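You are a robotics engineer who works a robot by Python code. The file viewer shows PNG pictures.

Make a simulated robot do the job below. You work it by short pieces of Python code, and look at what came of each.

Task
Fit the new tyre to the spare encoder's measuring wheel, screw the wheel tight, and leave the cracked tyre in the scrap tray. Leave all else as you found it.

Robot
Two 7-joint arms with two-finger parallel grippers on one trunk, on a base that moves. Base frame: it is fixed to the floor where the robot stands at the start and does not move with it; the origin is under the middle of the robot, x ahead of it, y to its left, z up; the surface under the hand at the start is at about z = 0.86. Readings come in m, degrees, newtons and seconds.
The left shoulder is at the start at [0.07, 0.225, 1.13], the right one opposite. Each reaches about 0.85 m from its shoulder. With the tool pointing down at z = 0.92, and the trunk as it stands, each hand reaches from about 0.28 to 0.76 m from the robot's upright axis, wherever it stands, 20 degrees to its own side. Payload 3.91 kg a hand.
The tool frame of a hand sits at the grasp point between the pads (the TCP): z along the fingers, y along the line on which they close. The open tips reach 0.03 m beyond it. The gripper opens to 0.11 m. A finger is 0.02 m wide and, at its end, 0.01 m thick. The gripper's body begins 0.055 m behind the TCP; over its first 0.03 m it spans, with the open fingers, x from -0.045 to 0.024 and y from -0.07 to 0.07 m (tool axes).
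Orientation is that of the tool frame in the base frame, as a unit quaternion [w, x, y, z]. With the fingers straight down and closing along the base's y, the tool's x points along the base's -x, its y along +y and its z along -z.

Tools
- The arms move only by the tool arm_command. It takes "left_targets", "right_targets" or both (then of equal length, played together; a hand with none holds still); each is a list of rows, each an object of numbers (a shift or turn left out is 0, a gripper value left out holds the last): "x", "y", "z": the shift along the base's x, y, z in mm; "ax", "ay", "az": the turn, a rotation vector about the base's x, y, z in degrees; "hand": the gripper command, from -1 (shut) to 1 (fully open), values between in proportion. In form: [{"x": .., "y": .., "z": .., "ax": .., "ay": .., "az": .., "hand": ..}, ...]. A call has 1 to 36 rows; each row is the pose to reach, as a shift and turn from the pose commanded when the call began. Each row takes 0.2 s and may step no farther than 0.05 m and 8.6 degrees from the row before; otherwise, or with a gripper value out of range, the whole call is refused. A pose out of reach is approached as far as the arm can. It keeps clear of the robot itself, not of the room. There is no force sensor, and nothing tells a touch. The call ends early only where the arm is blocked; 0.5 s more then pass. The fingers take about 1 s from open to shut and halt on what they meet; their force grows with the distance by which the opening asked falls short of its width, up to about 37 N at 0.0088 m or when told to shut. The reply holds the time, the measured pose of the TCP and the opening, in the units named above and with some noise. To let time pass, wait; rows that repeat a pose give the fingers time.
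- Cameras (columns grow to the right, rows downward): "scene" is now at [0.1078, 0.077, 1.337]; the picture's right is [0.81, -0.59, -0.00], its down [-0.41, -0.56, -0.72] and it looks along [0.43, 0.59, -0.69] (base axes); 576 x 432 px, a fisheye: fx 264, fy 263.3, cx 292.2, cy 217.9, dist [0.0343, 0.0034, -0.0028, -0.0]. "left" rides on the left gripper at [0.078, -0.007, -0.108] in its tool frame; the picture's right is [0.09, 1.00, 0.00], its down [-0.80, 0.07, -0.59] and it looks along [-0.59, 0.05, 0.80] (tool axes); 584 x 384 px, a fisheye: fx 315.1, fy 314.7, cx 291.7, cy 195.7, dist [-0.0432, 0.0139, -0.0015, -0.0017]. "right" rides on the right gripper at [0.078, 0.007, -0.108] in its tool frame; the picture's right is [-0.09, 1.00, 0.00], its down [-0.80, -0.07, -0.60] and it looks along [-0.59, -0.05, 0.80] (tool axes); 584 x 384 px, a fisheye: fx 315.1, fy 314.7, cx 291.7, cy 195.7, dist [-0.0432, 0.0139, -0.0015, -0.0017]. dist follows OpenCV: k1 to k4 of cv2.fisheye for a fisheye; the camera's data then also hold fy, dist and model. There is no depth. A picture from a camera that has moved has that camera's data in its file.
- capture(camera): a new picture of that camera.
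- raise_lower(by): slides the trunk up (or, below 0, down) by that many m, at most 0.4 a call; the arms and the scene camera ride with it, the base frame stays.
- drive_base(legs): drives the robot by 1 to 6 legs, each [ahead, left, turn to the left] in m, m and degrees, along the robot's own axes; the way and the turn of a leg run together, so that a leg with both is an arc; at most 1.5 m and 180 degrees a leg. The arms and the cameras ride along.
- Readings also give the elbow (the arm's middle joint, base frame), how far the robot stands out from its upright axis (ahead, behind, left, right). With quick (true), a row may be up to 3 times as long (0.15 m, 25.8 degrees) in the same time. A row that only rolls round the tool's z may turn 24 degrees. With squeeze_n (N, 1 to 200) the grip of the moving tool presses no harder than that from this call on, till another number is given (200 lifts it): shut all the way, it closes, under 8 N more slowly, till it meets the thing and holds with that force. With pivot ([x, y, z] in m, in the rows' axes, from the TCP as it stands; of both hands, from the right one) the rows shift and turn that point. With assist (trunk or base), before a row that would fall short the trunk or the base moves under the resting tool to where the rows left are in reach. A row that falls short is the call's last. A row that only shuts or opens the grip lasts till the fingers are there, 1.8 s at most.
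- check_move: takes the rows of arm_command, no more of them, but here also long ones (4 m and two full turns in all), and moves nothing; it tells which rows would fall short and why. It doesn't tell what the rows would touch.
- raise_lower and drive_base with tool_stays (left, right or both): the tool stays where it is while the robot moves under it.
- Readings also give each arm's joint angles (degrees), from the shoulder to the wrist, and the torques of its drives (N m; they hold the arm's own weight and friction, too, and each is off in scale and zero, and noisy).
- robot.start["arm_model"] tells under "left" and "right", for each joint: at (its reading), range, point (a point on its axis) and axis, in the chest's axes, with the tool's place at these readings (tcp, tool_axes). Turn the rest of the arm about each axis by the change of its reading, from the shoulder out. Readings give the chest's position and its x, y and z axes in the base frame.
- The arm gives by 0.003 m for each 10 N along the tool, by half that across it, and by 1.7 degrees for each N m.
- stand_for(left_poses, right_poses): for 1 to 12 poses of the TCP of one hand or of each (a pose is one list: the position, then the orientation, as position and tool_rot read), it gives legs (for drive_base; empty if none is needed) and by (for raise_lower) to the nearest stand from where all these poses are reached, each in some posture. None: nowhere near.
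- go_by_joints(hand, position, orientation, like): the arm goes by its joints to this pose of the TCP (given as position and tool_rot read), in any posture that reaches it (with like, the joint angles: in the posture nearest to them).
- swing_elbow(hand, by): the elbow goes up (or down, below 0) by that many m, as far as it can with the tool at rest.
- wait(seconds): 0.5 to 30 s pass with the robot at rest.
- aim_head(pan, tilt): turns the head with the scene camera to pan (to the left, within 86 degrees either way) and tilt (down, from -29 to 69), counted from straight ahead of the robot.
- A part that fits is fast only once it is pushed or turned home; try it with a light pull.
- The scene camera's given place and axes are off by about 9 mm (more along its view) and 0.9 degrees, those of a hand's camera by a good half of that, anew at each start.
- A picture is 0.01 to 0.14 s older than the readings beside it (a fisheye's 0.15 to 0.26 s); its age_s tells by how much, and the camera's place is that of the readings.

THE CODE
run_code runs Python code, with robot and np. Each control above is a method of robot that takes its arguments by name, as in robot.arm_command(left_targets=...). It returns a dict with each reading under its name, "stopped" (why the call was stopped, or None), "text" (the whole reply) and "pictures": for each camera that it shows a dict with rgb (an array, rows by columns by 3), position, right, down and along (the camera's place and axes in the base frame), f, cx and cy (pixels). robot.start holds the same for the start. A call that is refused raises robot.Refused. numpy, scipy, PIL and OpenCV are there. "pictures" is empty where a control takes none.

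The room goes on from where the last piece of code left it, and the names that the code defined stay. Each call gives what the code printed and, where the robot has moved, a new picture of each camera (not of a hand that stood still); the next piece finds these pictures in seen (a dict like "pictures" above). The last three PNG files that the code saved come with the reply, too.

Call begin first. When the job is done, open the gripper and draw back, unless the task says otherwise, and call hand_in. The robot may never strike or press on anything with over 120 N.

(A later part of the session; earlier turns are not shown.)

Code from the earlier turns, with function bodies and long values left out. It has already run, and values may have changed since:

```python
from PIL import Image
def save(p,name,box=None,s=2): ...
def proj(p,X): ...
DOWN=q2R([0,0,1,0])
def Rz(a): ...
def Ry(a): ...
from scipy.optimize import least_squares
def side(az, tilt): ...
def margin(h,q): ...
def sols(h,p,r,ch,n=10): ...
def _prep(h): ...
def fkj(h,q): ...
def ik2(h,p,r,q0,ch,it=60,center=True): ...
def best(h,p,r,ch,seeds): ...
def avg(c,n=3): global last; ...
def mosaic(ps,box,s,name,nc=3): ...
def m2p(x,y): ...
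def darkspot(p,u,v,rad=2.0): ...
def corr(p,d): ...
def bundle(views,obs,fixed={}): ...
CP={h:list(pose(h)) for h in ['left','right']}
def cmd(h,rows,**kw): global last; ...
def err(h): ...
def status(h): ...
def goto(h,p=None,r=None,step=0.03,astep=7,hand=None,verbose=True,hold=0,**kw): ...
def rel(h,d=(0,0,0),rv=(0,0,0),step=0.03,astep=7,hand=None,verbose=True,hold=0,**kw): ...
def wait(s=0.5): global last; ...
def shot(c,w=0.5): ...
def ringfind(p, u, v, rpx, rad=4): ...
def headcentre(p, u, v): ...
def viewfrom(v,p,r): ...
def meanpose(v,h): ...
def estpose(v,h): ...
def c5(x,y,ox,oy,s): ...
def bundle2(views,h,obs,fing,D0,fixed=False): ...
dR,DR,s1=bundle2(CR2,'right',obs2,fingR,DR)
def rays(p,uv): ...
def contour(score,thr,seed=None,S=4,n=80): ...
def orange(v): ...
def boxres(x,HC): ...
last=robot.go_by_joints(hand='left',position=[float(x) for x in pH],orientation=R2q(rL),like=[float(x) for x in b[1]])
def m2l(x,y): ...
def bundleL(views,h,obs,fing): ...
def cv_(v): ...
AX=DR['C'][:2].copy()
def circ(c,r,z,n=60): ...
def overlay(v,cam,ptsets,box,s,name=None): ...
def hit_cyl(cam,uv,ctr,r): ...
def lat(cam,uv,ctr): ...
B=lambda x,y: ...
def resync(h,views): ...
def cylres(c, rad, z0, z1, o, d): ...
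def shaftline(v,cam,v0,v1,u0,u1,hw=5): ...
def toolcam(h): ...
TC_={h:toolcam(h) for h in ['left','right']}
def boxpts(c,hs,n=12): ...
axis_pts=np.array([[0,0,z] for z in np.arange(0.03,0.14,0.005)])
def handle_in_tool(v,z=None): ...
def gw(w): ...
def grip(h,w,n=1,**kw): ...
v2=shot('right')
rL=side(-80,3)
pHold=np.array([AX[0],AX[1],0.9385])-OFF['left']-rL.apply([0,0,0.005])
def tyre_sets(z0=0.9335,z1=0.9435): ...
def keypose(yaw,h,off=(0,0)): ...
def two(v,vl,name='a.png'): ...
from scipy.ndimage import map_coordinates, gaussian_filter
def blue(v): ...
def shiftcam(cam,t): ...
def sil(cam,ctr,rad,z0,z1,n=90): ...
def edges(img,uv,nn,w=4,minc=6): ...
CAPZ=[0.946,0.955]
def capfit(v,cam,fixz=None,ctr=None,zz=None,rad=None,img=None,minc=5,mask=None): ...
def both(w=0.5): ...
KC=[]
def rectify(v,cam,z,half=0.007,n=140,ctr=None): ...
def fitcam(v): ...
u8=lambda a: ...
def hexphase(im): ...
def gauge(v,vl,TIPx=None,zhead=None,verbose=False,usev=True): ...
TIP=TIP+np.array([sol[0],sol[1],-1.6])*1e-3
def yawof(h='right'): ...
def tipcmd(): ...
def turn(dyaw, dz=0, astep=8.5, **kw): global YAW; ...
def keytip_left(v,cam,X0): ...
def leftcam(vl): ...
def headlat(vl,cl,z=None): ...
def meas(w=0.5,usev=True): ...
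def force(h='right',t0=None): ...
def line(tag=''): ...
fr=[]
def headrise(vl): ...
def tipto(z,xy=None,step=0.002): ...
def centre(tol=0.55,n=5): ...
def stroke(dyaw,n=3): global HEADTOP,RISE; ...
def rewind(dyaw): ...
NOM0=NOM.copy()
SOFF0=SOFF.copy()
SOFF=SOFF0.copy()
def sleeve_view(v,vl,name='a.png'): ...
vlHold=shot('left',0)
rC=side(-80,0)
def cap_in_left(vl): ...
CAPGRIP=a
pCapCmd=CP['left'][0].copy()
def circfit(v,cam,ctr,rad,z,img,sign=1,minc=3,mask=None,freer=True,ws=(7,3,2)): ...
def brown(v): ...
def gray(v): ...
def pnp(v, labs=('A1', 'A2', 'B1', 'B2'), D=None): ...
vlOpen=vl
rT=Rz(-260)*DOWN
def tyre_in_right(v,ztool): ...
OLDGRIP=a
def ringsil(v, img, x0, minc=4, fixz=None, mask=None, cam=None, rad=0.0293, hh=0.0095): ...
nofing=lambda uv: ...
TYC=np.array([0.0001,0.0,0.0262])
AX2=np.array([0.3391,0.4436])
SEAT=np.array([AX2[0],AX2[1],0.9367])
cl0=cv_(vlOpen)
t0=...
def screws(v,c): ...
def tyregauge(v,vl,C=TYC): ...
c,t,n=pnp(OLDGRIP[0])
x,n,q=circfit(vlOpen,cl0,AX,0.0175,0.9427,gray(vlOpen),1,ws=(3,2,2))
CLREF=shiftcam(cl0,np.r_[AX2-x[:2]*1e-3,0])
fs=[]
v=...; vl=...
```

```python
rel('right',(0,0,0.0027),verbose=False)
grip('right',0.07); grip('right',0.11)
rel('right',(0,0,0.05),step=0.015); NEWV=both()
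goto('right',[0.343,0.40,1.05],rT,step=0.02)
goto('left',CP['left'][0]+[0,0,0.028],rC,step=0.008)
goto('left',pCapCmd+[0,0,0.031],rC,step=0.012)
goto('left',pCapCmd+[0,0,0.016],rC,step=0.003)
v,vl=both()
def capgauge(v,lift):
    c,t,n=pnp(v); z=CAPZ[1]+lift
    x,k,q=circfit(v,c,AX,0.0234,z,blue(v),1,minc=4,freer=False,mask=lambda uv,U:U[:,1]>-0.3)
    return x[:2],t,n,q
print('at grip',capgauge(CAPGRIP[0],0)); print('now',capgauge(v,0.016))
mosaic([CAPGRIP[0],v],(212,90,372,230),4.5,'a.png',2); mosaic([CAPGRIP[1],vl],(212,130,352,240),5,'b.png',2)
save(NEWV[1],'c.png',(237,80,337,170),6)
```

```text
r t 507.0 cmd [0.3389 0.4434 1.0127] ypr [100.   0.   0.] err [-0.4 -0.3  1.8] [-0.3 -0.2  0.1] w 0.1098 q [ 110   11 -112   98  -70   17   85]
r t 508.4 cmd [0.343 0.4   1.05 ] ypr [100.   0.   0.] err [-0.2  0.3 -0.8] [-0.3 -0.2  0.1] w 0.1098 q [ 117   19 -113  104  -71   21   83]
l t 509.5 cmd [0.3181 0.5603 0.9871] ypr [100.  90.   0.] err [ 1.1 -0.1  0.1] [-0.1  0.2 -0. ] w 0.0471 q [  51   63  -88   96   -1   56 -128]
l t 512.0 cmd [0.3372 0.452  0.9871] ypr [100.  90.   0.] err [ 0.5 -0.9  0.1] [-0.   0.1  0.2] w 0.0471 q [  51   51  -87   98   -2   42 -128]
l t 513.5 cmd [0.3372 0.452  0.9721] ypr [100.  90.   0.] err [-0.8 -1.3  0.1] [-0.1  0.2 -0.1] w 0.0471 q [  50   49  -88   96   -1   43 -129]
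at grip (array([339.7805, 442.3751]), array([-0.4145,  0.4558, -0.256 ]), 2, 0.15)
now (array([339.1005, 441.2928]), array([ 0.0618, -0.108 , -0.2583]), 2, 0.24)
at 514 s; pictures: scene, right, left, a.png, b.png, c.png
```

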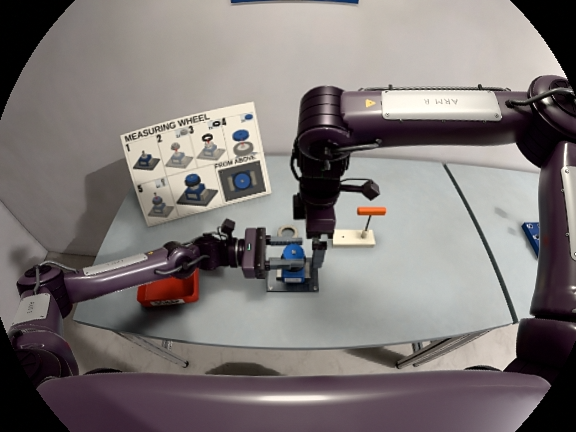

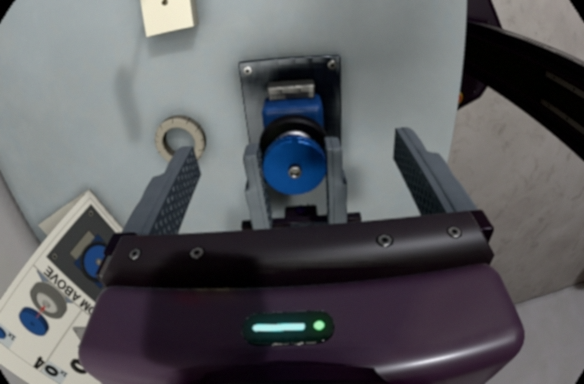

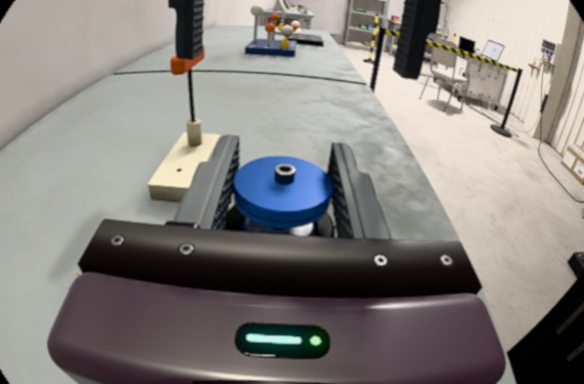

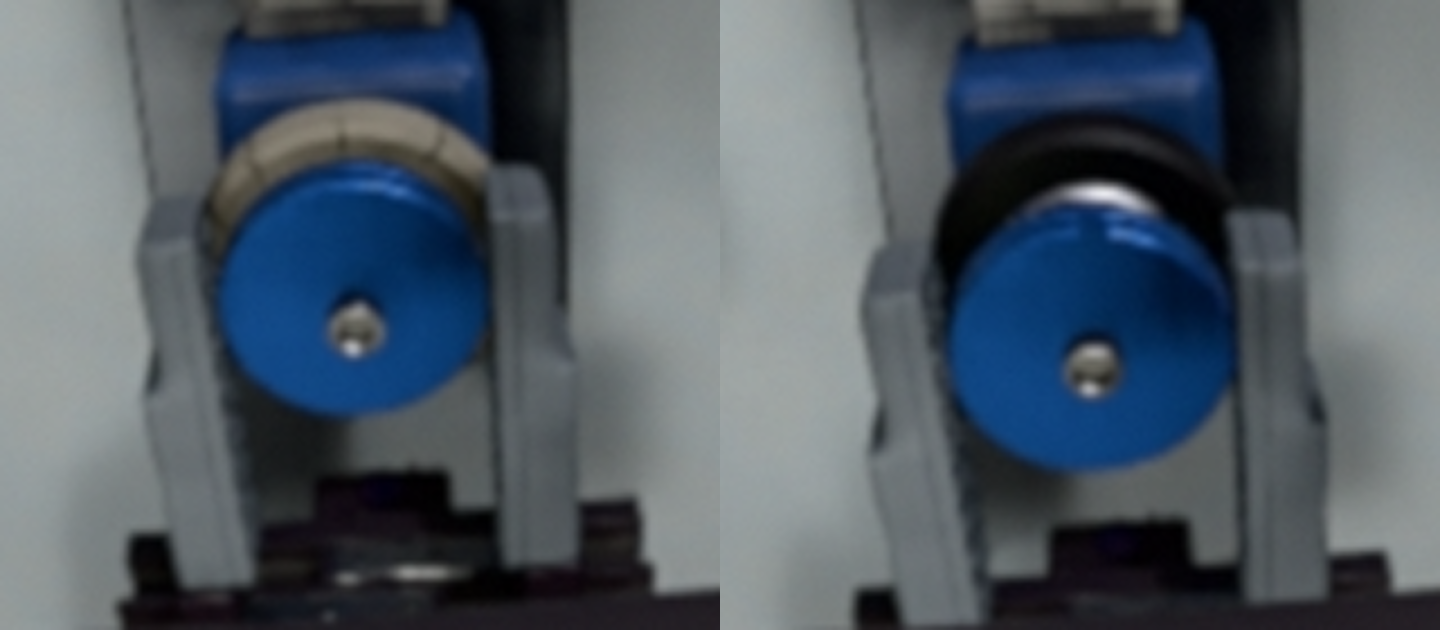

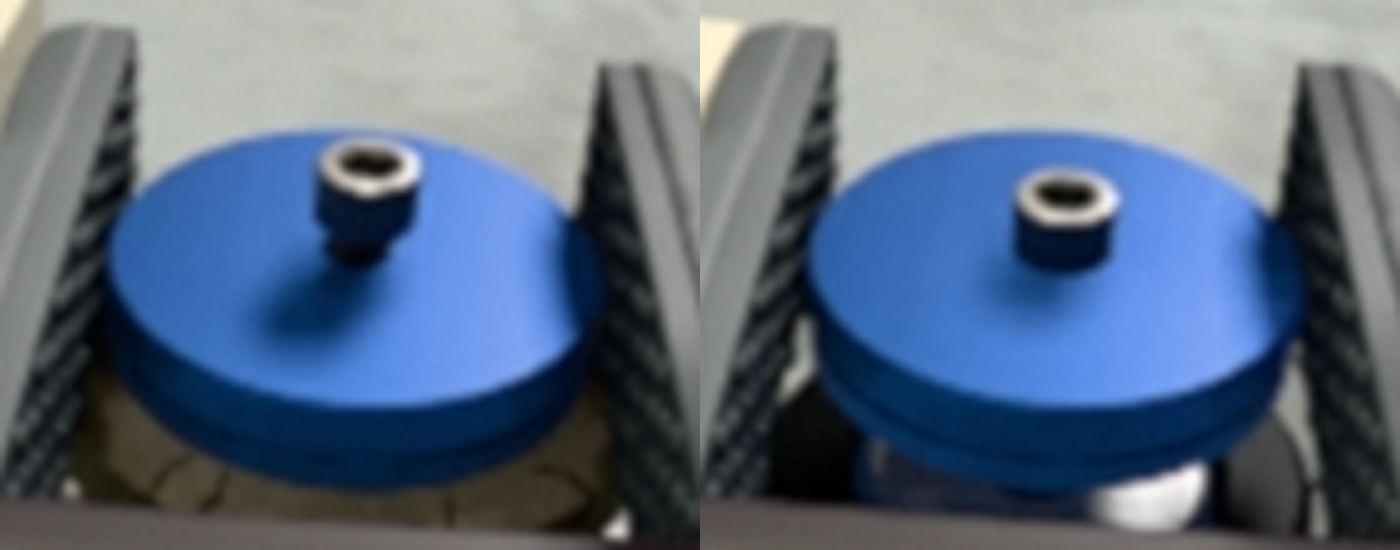

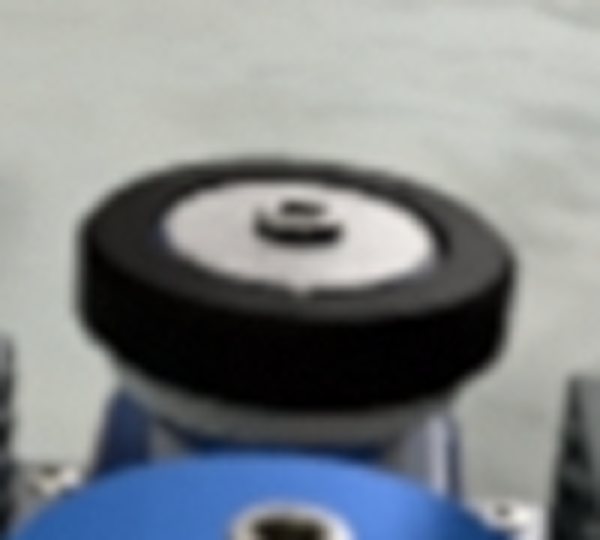

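```python
CREF=np.array([339.6,442.5])
def lift(): return CP['left'][0][2]-pCapCmd[2]
def capcentre(tol=0.5,n=4):
    for i in range(n+1):
        v,vl=both(); x=capgauge(v,lift())[0]-CREF; print('  lift',round(lift()*1e3,1),x.round(2),err('left')[0].round(1))
        if np.hypot(*x)<tol or i==n: break
        rel('left',(-x[0]*0.6e-3,-x[1]*0.6e-3,0),verbose=False)
    return v,vl
rel('left',(0.0004,0.0008,-0.004),step=0.002,verbose=False)
a=capcentre(); fs=[a]; TL0=np.array(last['left_joint torques'])
for l in [0.009,0.0065,0.0045]:
    rel('left',(0,0,l-lift()),step=0.001,verbose=False); a=capcentre(tol=0.8,n=2); fs.append(a); print((np.array(last['left_joint torques'])-TL0).round(2))
mosaic([f[1] for f in fs],(227,140,337,240),3.5,'a.png',4)
```

```text
lift 12.0 [ 0.   -0.61] [-1.3 -1.1 -1. ]
  lift 12.0 [-0.13  0.52] [-1.3 -0.7 -0.8]
  lift 12.0 [1.06 0.39] [ 0.2 -0.9  0.1]
  lift 12.0 [0.95 0.33] [ 0.8 -0.7 -0. ]
  lift 12.0 [0.11 0.04] [ 1.2 -1.5  0.1]
  lift 9.0 [-0.14  0.33] [0.2 0.3 0.5]
[ 0.27 -0.34 -0.05  0.09  0.   -0.01 -0.01]
  lift 6.5 [-0.62 -0.14] [ 0.5 -0.7 -1.1]
[ 0.02 -0.13 -0.05  0.08 -0.01  0.01  0.  ]
  lift 4.5 [-0.45 -0.31] [ 0.2 -0.6 -0.2]
[0.8  0.   0.69 0.57 0.28 0.19 0.  ]
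at 523 s; pictures: scene, left, a.png
```

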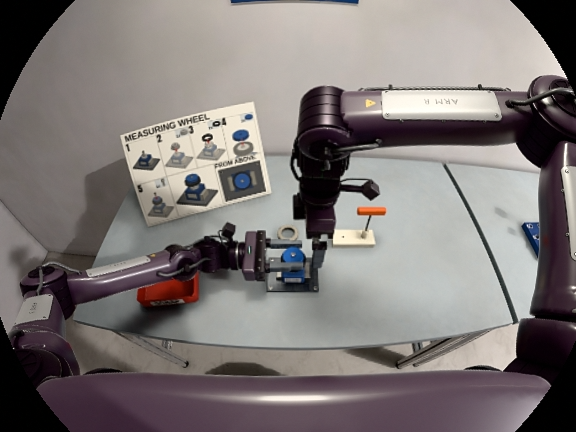

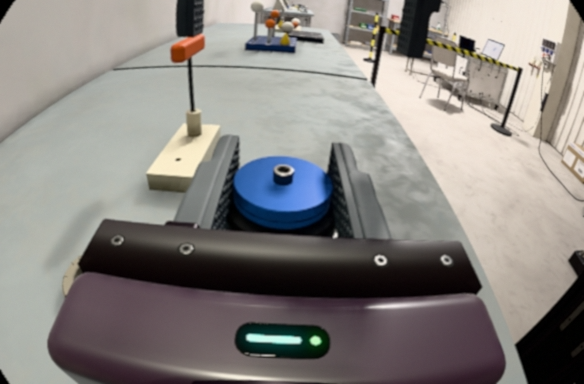

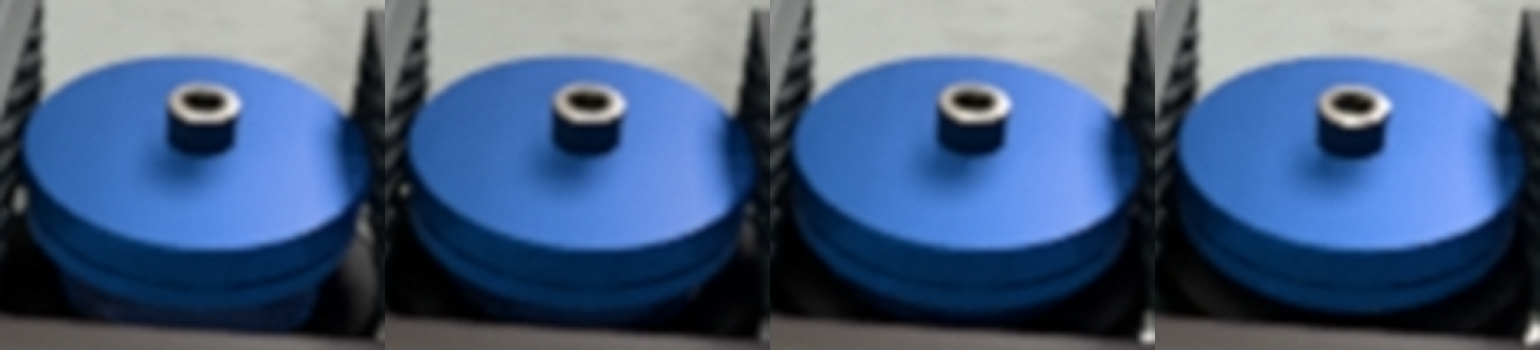

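```python
def forceL():
    q=np.array(last['left_joint angles']); p,Rm,J,Pn=fkj('left',q); dt=np.array(last['left_joint torques'])-TL0
    w=np.array([1,1,1,1,2,2,2.]); return np.linalg.lstsq(J[:3].T*w[:,None],dt*w,rcond=None)[0]
fs=[]
for l in [0.003,0.0015,0.0,-0.001,-0.002]:
    rel('left',(0,0,l-lift()),step=0.001,verbose=False); v,vl=both(); fs.append((v,vl)); f=forceL()
    print(l,(capgauge(v,max(l,0))[0]-CREF).round(2),err('left')[0].round(1),f.round(1),round(headrise(vl),2))
    if f[2]<-5: break
print('ref',headrise(CAPGRIP[1]))
mosaic([f[1] for f in fs]+[CAPGRIP[1]],(227,140,337,240),4,'a.png',3)
mosaic([fs[-1][0],CAPGRIP[0]],(232,100,352,200),5.5,'b.png',2)
```

```text
0.003 [-0.1   0.56] [-0.4 -1.6 -0.2] [-0.4  0.8  0.1] 0.69
0.0015 [-0.09  0.33] [ 0.4 -1.5  0.7] [-0.3  0.2 -0. ] 3.05
0.0 [-0.24  1.33] [-0.   0.   1.4] [ 0.9  0.  -2.8] 3.4
-0.001 [-0.1   0.58] [-0.2  0.4  1.8] [ 0.5 -0.2 -3.3] 4.31
-0.002 [-0.01  1.18] [-0.2  0.4  2.8] [ 1.  -0.9 -5.5] 4.22
ref 3.7793643010812783
at 529 s; pictures: scene, left, a.png, b.png
```

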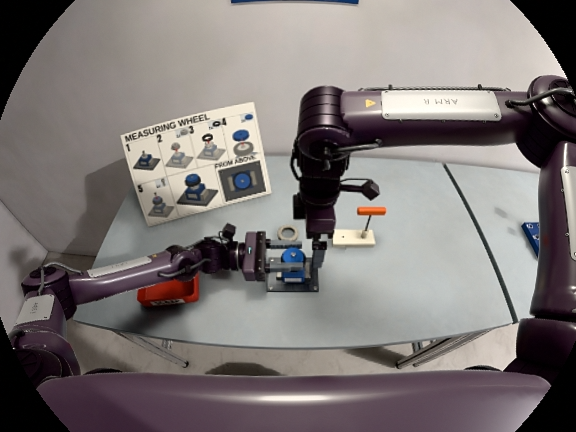

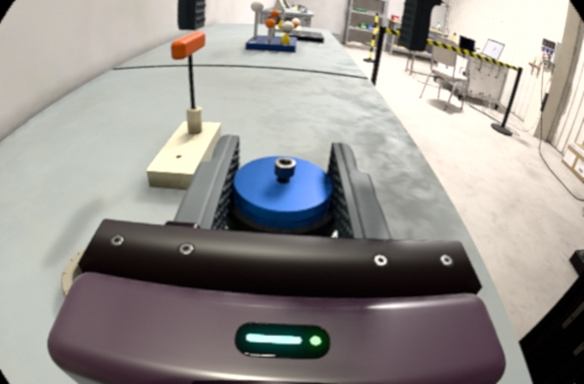

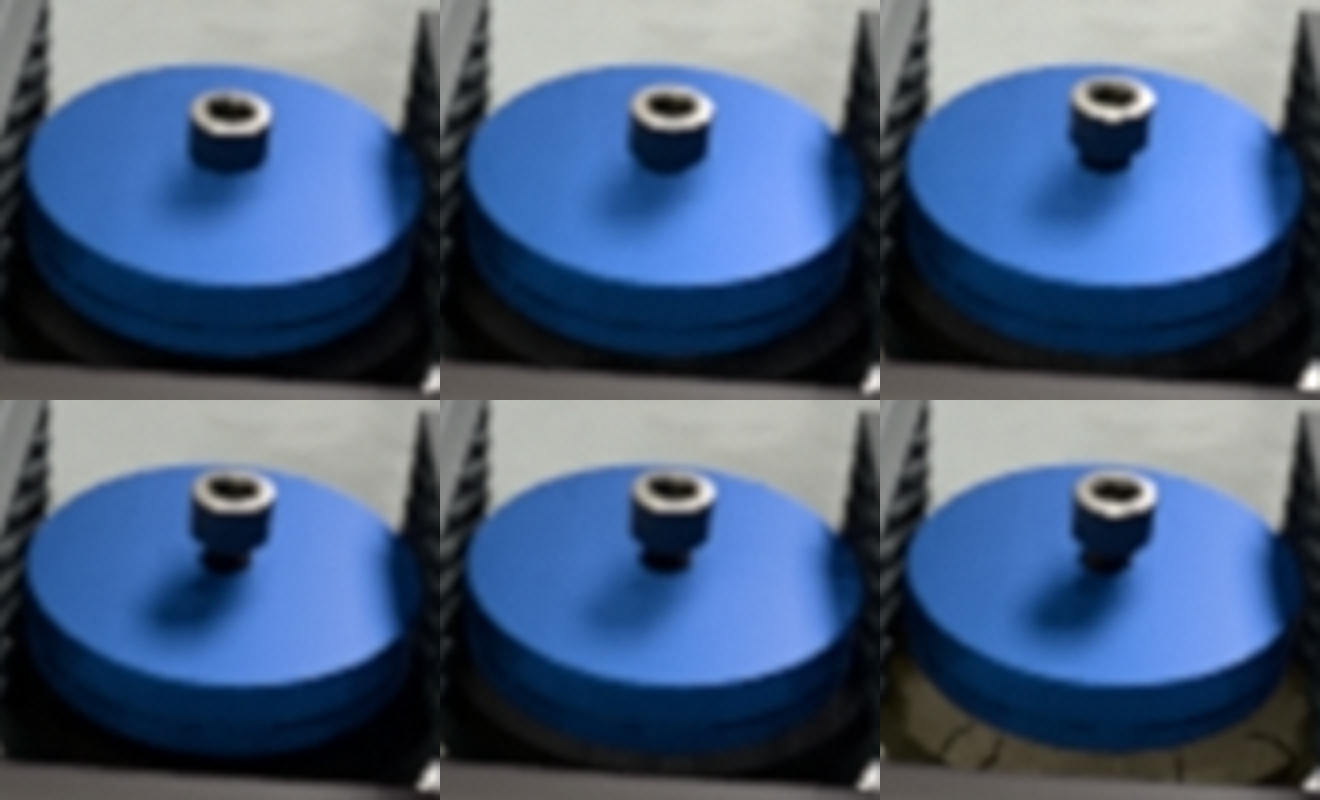

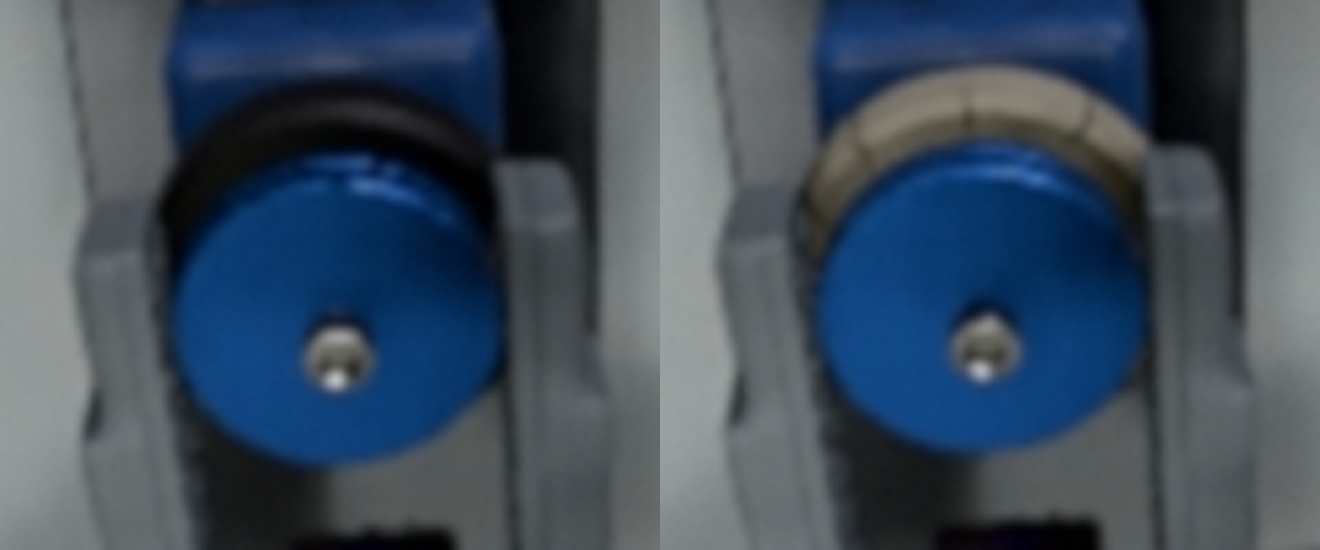

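```python
rel('left',(0,0,0.0015),verbose=False)
grip('left',0.056); grip('left',0.08)
goto('left',pHold+[-0.0005,0,0],rL,step=0.006)
vl=shot('left')
for i in range(4):
    x,q=cap_in_left(vl); print(x)
    if abs(x[1]-0.1)<0.5: break
    rel('left',rL.apply([0,x[1]*0.7e-3,0]),verbose=False); vl=shot('left')
grip('left',0.066); grip('left',0.055); grip('left',0.0); status('left')
v,vl=both(); print(cap_in_left(vl),cap_in_left(vlHold),headrise(vl),headrise(vlHold))
mosaic([vl,vlHold],(204,100,364,240),4.5,'a.png',2)
goto('right',[0.41,0.33,1.09],Rz(-215)*DOWN)
rK=Rz(8.4)*Ry(1.0)*Rz(-180)*DOWN
goto('right',[0.4795,0.2628,1.06],rK)
goto('right',[0.4795,0.2628,1.0012],rK,step=0.012)
v=shot('right'); print(handle_in_tool(v,15))
overlay(v,TC_['right'],[boxpts(np.array([0,0,.015]),[.0074,.037,.0095]),axis_pts],(172,50,412,240),4,'b.png');
```

```text
l t 531.7 cmd [0.3365 0.4489 0.9377] ypr [100.  87.  -0.] err [ 0.1 -0.2  0.4] [ 0.2  0.1 -0. ] w 0.0802 q [  50   47  -90   92   -2   42 -132]
[15.607 -1.153  5.363]
[15.7283 -0.3433  4.7557]
l t 535.3 cmd [0.3373 0.449  0.9377] ypr [100.  87.  -0.] err [-0.4 -0.2  0. ] [-0.2  0.  -0.1] w 0.0589 q [  50   47  -90   91   -2   43 -132]
(array([15.3562, -0.29  ,  4.7576]), np.float64(0.1425470041300338)) (array([15.4232, -0.5209,  5.9034]), np.float64(0.1218374419533304)) 6.829068715212161 3.9100183478169015
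r t 538.2 cmd [0.41 0.33 1.09] ypr [145.   0.   0.] err [-1.   0.4 -0.8] [ 0.1 -0.  -0. ] w 0.1098 q [ 127   25 -124   98  -68   30   23]
r t 540.2 cmd [0.4795 0.2628 1.06  ] ypr [-171.6   -1.     0. ] err [-0.4 -0.4 -1.2] [-0.1 -0.1  0.5] w 0.1098 q [ 121   27 -131   84  -68   30  -37]
r t 541.5 cmd [0.4795 0.2628 1.0012] ypr [-171.6   -1.     0. ] err [-0.5 -1.2 -2.4] [-0.1 -0.1  0.2] w 0.1098 q [ 114   28 -130   83  -65   24  -36]
(array([-0.4286, -1.3319,  0.5677, 15.    ]), np.float64(0.16616986331583142))
at 542 s; pictures: scene, right, left, a.png, b.png
```

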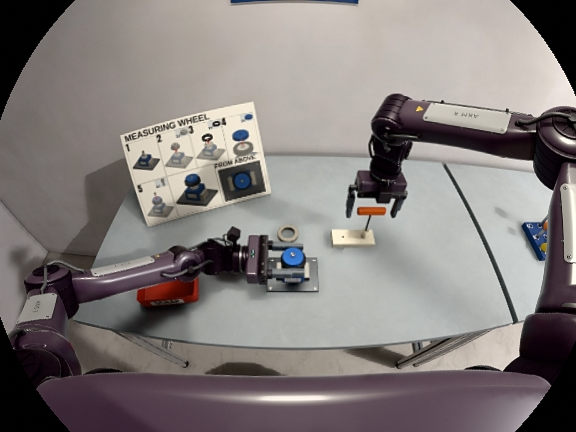

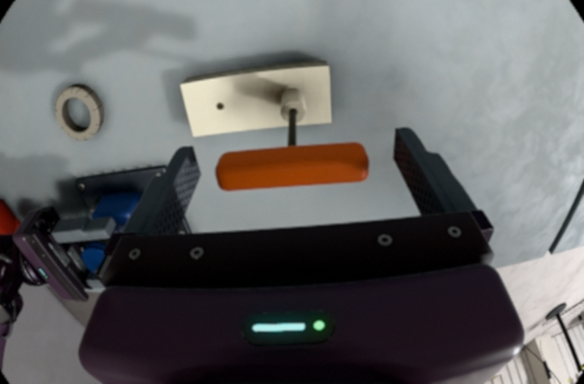

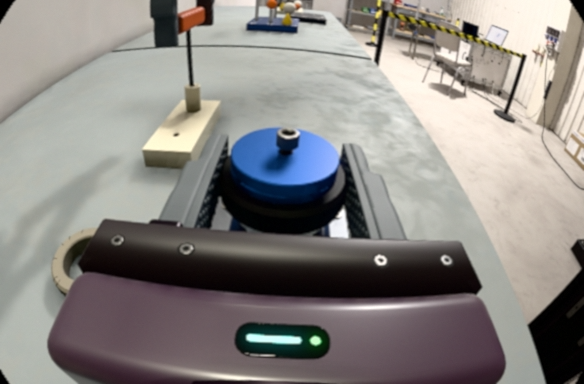

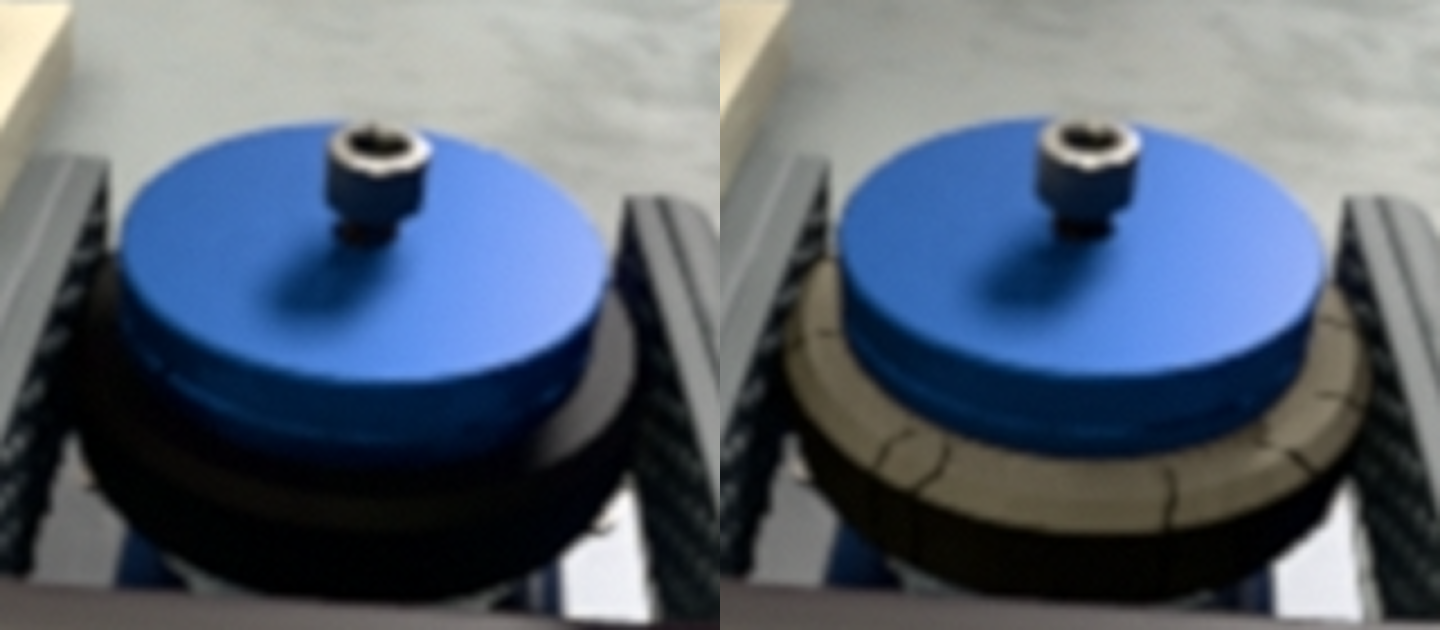

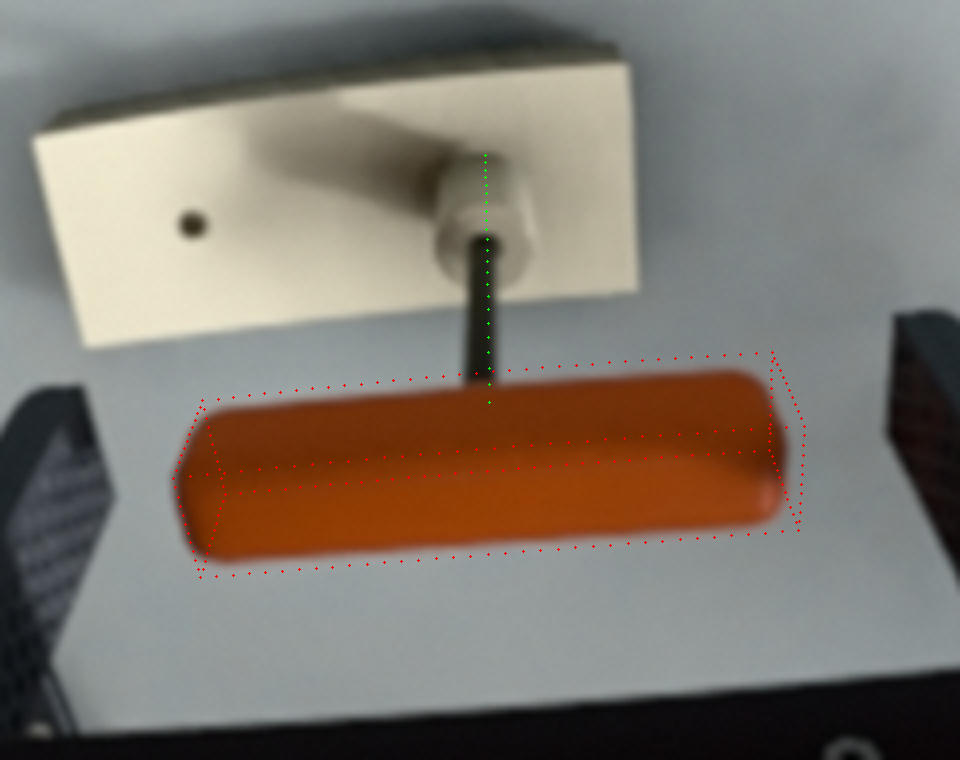

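```python
grip('right',0.079); grip('right',0.070); grip('right',0.0); status('right')
rel('right',rK.apply([0,0,-0.012]),step=0.004,verbose=False); rel('right',rK.apply([0,0,-0.048]),step=0.008)
v3=shot('right'); print(handle_in_tool(v3,14.4),handle_in_tool(v2,14.4))
mosaic([v2,v3],(252,75,332,200),7,'a.png',2)
rel('right',(0,0,0.06))
goto('right',*keypose(-171.6,0.04)); YAW=-171.6
KC2=[]; HEADTOP=0.965
for yaw in [-180,-225,-270,-315,-135,-90,-45,-15]:
    goto('right',*keypose(yaw,0.015,(0.0002,0.0006)),astep=8.5,verbose=False) if abs(yaw-YAW)<170 else (goto('right',*keypose((yaw+YAW)/2,0.015),astep=8.5,verbose=False),goto('right',*keypose(yaw,0.015,(0.0002,0.0006)),astep=8.5,verbose=False))
    YAW=yaw; v,vl=both(); KC2.append((yaw,v,vl))
LW=1e-3; rows=[];ys=[]
for yaw,v,vl in KC2:
    X,eu,dv,dx=gauge(v,vl); eu/=LW
    latv=np.array([dv[1],-dv[0],0]); r=Rz(yaw)*DOWN
    rows.append([r.apply([1,0,0])@latv,r.apply([0,1,0])@latv,1]); ys.append(-eu*0.40)
    print(yaw,X.round(2),round(eu,2),dx.round(1))
sol=np.linalg.lstsq(np.array(rows),np.array(ys),rcond=None)[0]; print(sol,np.array(rows)@sol-ys); LW=1.0
mosaic([k[2] for k in KC2],(259,80,319,165),4,'b.png',4)
```

```text
r t 544.2 cmd [0.4795 0.2628 1.0012] ypr [-171.6   -1.     0. ] err [-2.1 -2.3 -1.9] [ 0.3 -0.1  0.4] w 0.0752 q [ 114   28 -130   83  -65   24  -36]
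r t 547.1 cmd [0.4805 0.263  1.0612] ypr [-171.6   -1.     0. ] err [-0.9 -0.3 -0.7] [0.2 0.  0.2] w 0.0752 q [ 120   28 -128   83  -71   29  -38]
(array([ 1.0852, -0.1001, -0.0902, 15.    ]), np.float64(0.38644418712183126)) (array([-0.4498, -0.2033, -0.0616, 15.    ]), np.float64(0.3217442135879495))
r t 548.5 cmd [0.4805 0.263  1.1212] ypr [-171.6   -1.     0. ] err [-1.3  1.2 -1.4] [0.1 0.  0.2] w 0.0752 q [ 126   26 -128   82  -76   35  -41]
r t 550.7 cmd [0.3396 0.4435 1.1204] ypr [-171.6    0.     0. ] err [-3.6  0.2 -1. ] [-0.1 -0.   0.2] w 0.0752 q [ 128   10 -114   99  -68   34   -3]
-180 [-1.48 -0.03 14.24] 1.72 [-0.8 -0.6 -0.3]
-225 [-1.46  0.41 14.68] 1.31 [-0.6 -0.2  0.9]
-270 [-0.22 -0.26 15.59] 1.63 [-0.  -0.8  1.4]
-315 [-0.25 -0.53 15.84] 1.78 [-0.3 -0.4  1.4]
-135 [-0.09 -0.39 15.17] 0.72 [-0.3 -0.5  0.1]
-90 [-0.58 -0.85 14.62] -0.23 [-0.2 -0.8 -0.3]
-45 [-0.05 -0.76 13.98] -1.05 [ 0.4 -1.3 -1.2]
-15 [ 0.5  -0.35 14.27] -2.39 [ 0.9 -0.6 -0.4]
[ 0.3981 -0.5294 -0.1882] [ 0.0324 -0.3263 -0.0005  0.5286  0.0927  0.1858  0.054  -0.5666]
at 570 s; pictures: scene, right, a.png, b.png
```

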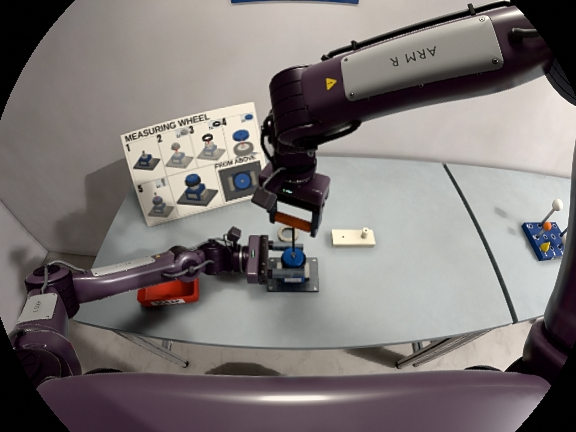

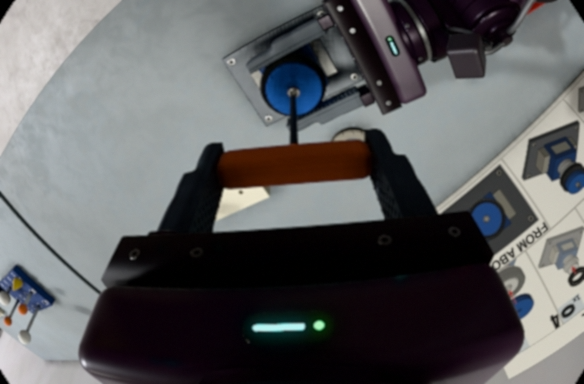

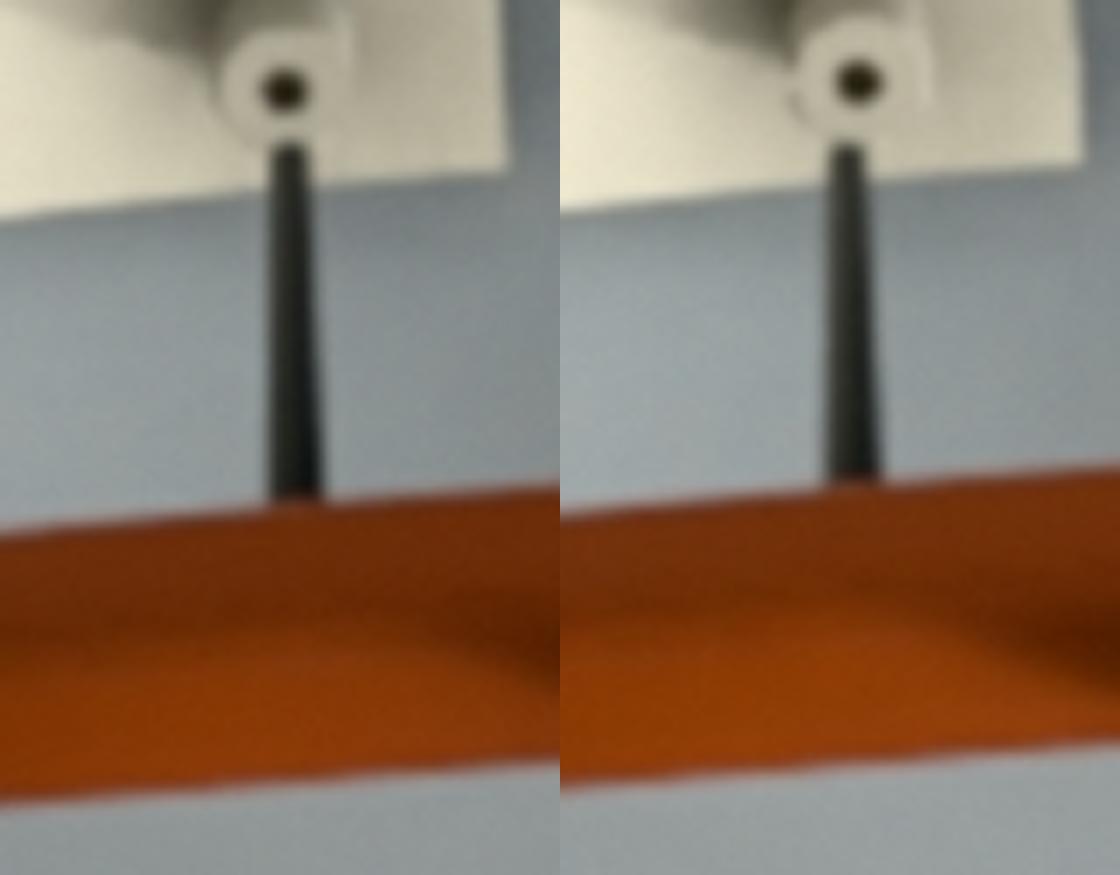

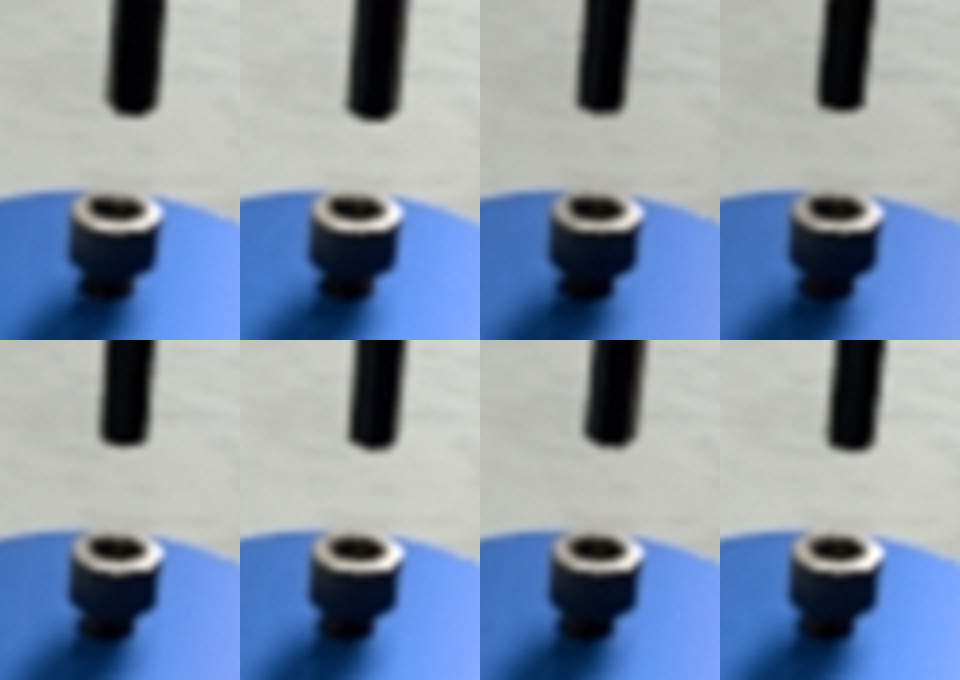

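```python
TIP=TIP+np.array([0.2,-0.3,0])*1e-3
def headrise(vl):
    cl=leftcam(vl); g=gaussian_filter(vl['rgbf'][...,0],0.5)
    dv=np.r_[AX,0]-cl['position'];dv[2]=0;dv/=np.linalg.norm(dv); lt=np.array([dv[1],-dv[0],0])
    zs=np.arange(HEADTOP-0.003,HEADTOP+0.003,0.0001); c=np.r_[AX+SOFF[:2]*1e-3,0]
    a=np.radians(np.r_[-80:-25:8,28:83:8]); sc=[]
    for z in zs:
        uv=proj(cl,c+[0,0,z]+0.0038*(np.outer(np.sin(a),lt)-np.outer(np.cos(a),dv))); sc.append(map_coordinates(g,[uv[:,1],uv[:,0]],order=1).mean())
    sc=np.array(sc); k=np.argmax(sc*(zs<HEADTOP+0.0012)); w=np.clip(sc-0.85*sc[k],0,None)*(np.abs(zs-zs[k])<0.001)
    return (w@zs/w.sum()-0.961)*1e3
HEADTOP=0.9612; SOFF=SOFF0.copy(); print('original tight',[round(headrise(x[2]),2) for x in KC[:5]],[round(headrise(x[1]),2) for x in fr[:4]])
HEADTOP=0.965; SOFF=np.zeros(3); print('free before',headrise(vlHold),'now',[round(headrise(x[2]),2) for x in KC2[:4]],headlat(vl,leftcam(vl)))
HEADTOP=0.9648
turn(-6); TQ0=np.array([15.6,3.2,6.6,-3.4,0.12,0.1,-0.18])
tipto(HEADTOP+0.003,NOM0+[-0.0003,0]); centre(tol=0.5); TQ0=np.array(last['right_joint torques'])
tipto(HEADTOP-0.004,step=0.0015); a=line('in'); fs=[a]
for i in range(4):
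    turn(-20,astep=4); fs.append(line()); print('   rise',round(headrise(fs[-1][1]),2))
mosaic([f[1] for f in fs],(264,115,309,165),6.5,'a.png',5)
```

```text
original tight [np.float64(0.21), np.float64(0.24), np.float64(0.24), np.float64(0.25), np.float64(0.25)] [np.float64(0.43), np.float64(0.42), np.float64(0.5), np.float64(0.45)]
free before 4.01929982012017 now [np.float64(4.12), np.float64(4.13), np.float64(3.99), np.float64(3.93)] (np.float64(0.6376171180357536), np.float64(22.319986277570326))
  c [ 0.21 -0.46  4.03]  c [ 0.14 -0.39  4.41]
in yaw -21 tipz 960.8 X [ 0.5 -0.6 -1.3] errz 0.3 erot [-0.2  0.4  0.2] F [ 0.34  0.17 -3.79 -0.03] t7 -0.19 cap px [293.24  94.34] w 0.0752
 yaw -41 tipz 960.8 X [ 0.2 -0.8 -2.2] errz -0.2 erot [0.  0.1 0.1] F [-0.42 -0.01 -1.4   0.17] t7 -0.21 cap px [293.32  94.28] w 0.0752
   rise 4.03
 yaw -61 tipz 960.8 X [-0.  -1.1 -2.7] errz -0.5 erot [ 0.2 -0.1  0.4] F [-2.02  0.26 -0.29  0.21] t7 -0.2 cap px [292.7   94.42] w 0.0752
   rise 3.99
 yaw -81 tipz 960.8 X [-0.2 -1.5 -3.8] errz -0.6 erot [-0.1 -0.2  0.4] F [-1.08  0.25  0.43  0.31] t7 -0.18 cap px [292.41  94.51] w 0.0752
   rise 3.97
 yaw -101 tipz 960.8 X [-0.7 -1.  -3.2] errz -0.2 erot [-0.1  0.1  0.4] F [-1.46  0.39  1.03  0.37] t7 -0.2 cap px [293.62  94.07] w 0.0752
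   rise 3.89
at 582 s; pictures: scene, right, a.png
```

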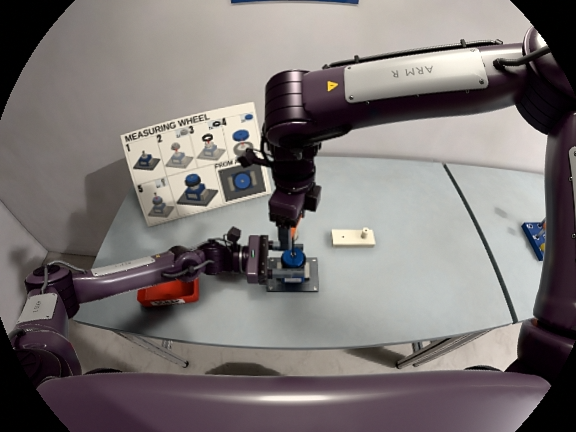

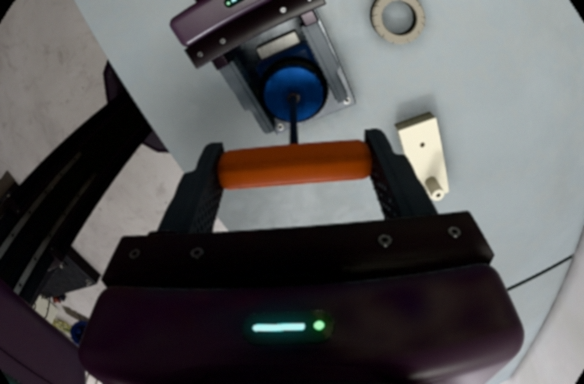

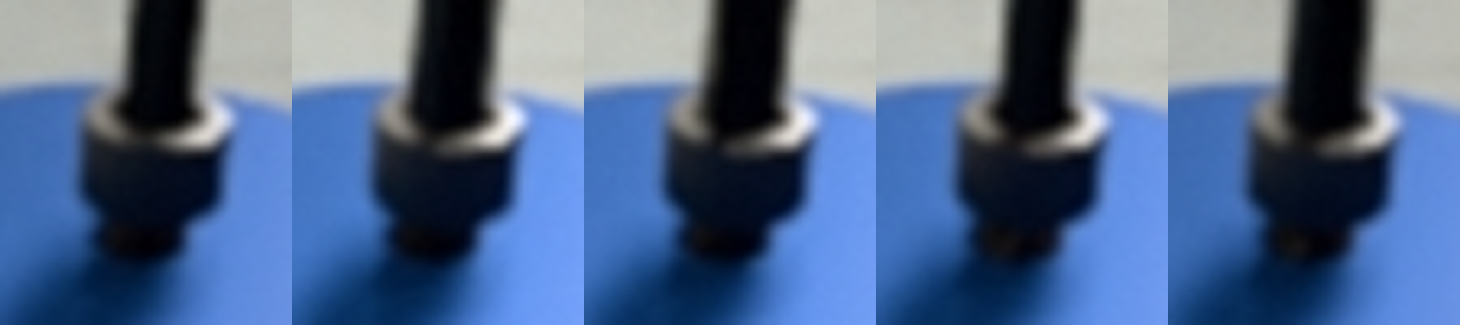

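```python
tipto(0.9597,NOM0); line(); fs=[]
for i in range(4):
    turn(-55,dz=-0.00015,astep=5); fs.append(line()); RISE=headrise(fs[-1][1]); HEADTOP=0.961+(RISE-0.24)*1e-3; print('   rise',round(RISE,2),headlat(fs[-1][1],leftcam(fs[-1][1]))[0].round(2))
mosaic([f[1] for f in fs],(264,115,309,165),7.5,'a.png',4)
```

```text
yaw -101 tipz 959.7 X [-0.7 -1.  -3.3] errz 0.8 erot [-0.1  0.1  0.4] F [-1.37  0.52  0.82  0.31] t7 -0.17 cap px [293.48  94.04] w 0.0752
 yaw -156 tipz 959.6 X [-1.1 -0.2 -3.2] errz -0.3 erot [-0.1 -0.1  0.4] F [-1.8   0.45  3.15  0.54] t7 -0.21 cap px [292.77  93.85] w 0.0752
   rise 3.76 0.61
 yaw -211 tipz 959.4 X [-1.2  1.1 -4.4] errz 0.9 erot [-0.1 -0.1  0.1] F [-2.06  0.38  6.16  0.61] t7 -0.21 cap px [293.11  93.6 ] w 0.0752
   rise 3.58 0.58
 yaw -266 tipz 959.2 X [ 0.1  2.  -4.7] errz 0.9 erot [-0.2 -0.1  0.2] F [-2.08 -0.12  3.26  0.63] t7 -0.2 cap px [292.87  93.34] w 0.0752
   rise 3.45 0.5
 yaw -321 tipz 959.1 X [ 0.2 -0.2 -2.5] errz 0.0 erot [-0.5  0.3  0.3] F [-2.34  0.28  7.32  0.73] t7 -0.22 cap px [293.23  94.91] w 0.0752
   rise 3.28 0.61
at 595 s; pictures: scene, right, a.png
```

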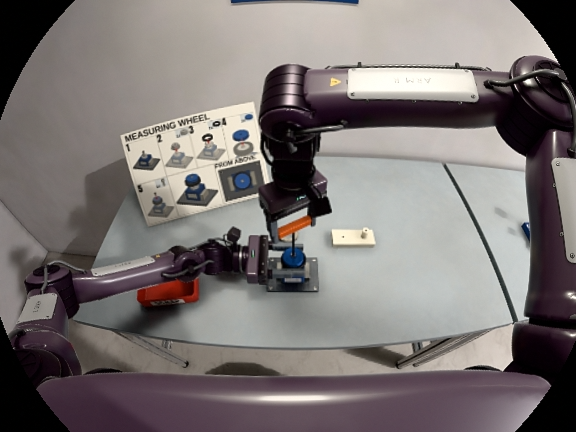

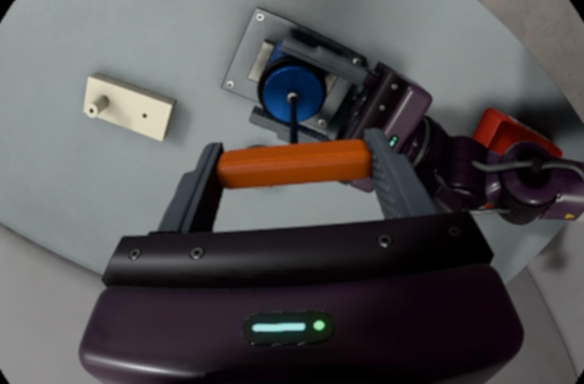

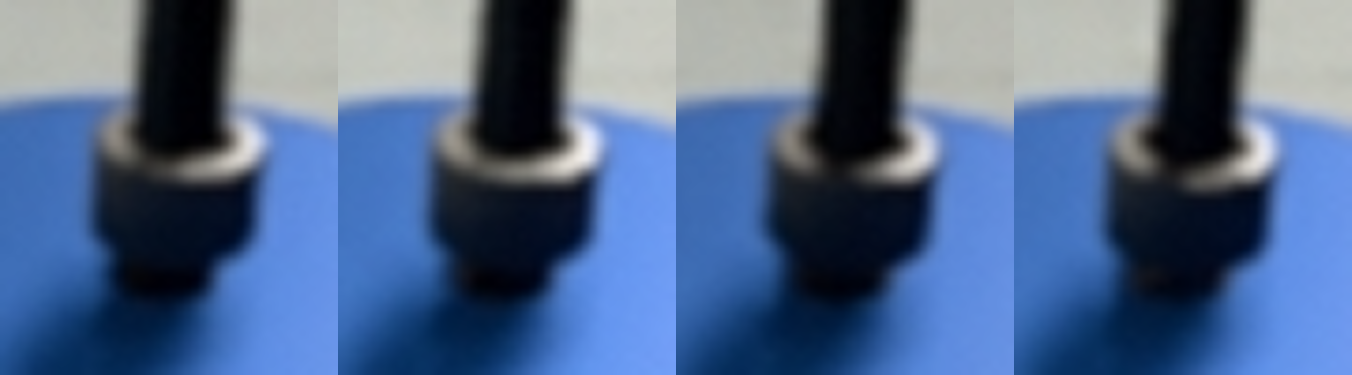

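```python
SOFF=np.array([-0.2,-0.3,0]); NOM=NOM0+[-0.0001,0]
def line(tag=''):
    global RISE,HEADTOP
    v,vl=both(); a,b=err('right'); RISE=headrise(vl); HEADTOP=0.961+(RISE-0.24)*1e-3
    print(tag,'yaw',YAW,'tipz',round(tipcmd()[2]*1e3,1),'errz',a[2].round(1),'erot',b.round(1),'t7',last['right_joint torques'][6],'q7',last['right_joint angles'][6],'rise',round(RISE,2),'w',last['right_gripper_width'],'Lrot',err('left')[1].round(1))
    return v,vl
def seat():
    tipto(HEADTOP+0.003,NOM); centre(tol=0.55,n=4)
    tipto(HEADTOP-0.0045,step=0.0015); line('in'); tipto(tipcmd()[2],NOM)
ims=[]
for k in range(2):
    rewind(-18-YAW); seat()
    for d in [-33,-90,-90,-90]:
        turn(d,dz=d/360*0.001,astep=6); a=line()
    ims.append(two(*a,None)[100:600])
Image.fromarray(np.vstack(ims)).save('a.png')
```

```text
c [ 0.18 -1.    2.73]  c [0.68 0.26 3.58]  c [0.78 0.19 3.52]  c [-0.22  0.13  2.63]
in yaw -18.0 tipz 959.5 errz -0.7 erot [-0.5 -0.  -0.2] t7 -0.19 q7 -141.2 rise 3.16 w 0.0752 Lrot [-0.3  0.1  0.1]
 yaw -51.0 tipz 959.4 errz -0.1 erot [-0.1  0.3  0.3] t7 -0.23 q7 -113.0 rise 3.22 w 0.0752 Lrot [-0.1  0.1 -0.1]
 yaw -141.0 tipz 959.2 errz -0.9 erot [0.2 0.1 0. ] t7 -0.22 q7 -31.4 rise 3.18 w 0.0752 Lrot [-0.1  0.1 -0.1]
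 yaw -231.0 tipz 958.9 errz -0.9 erot [-0.2 -0.1 -0.1] t7 -0.21 q7 56.0 rise 3.05 w 0.0752 Lrot [-0.2  0.1 -0. ]
 yaw -321.0 tipz 958.7 errz -1.2 erot [-0.3  0.4  0.5] t7 -0.22 q7 145.8 rise 2.9 w 0.0752 Lrot [-0.2  0.1 -0. ]
  c [ 0.27 -0.56  3.66]  c [ 0.12 -0.53  3.98]
in yaw -18.0 tipz 959.2 errz -0.2 erot [-0.3  0.5 -0.1] t7 -0.19 q7 -140.5 rise 2.68 w 0.0752 Lrot [-0.2  0.1 -0. ]
 yaw -51.0 tipz 959.1 errz 0.4 erot [ 0.2  0.4 -0. ] t7 -0.22 q7 -113.5 rise 2.6 w 0.0752 Lrot [-0.2  0.1 -0. ]
 yaw -141.0 tipz 958.8 errz 0.6 erot [-0.1  0.2  0.3] t7 -0.2 q7 -31.8 rise 2.47 w 0.0752 Lrot [-0.2  0.1 -0. ]
 yaw -231.0 tipz 958.6 errz 0.8 erot [-0.1  0.2  0.6] t7 -0.2 q7 55.9 rise 2.13 w 0.0752 Lrot [-0.2  0.1 -0. ]
 yaw -321.0 tipz 958.3 errz 0.8 erot [-0.2  0.3  0.2] t7 -0.22 q7 145.2 rise 1.98 w 0.0752 Lrot [-0.1  0.1 -0.1]
at 652 s; pictures: scene, a.png
```

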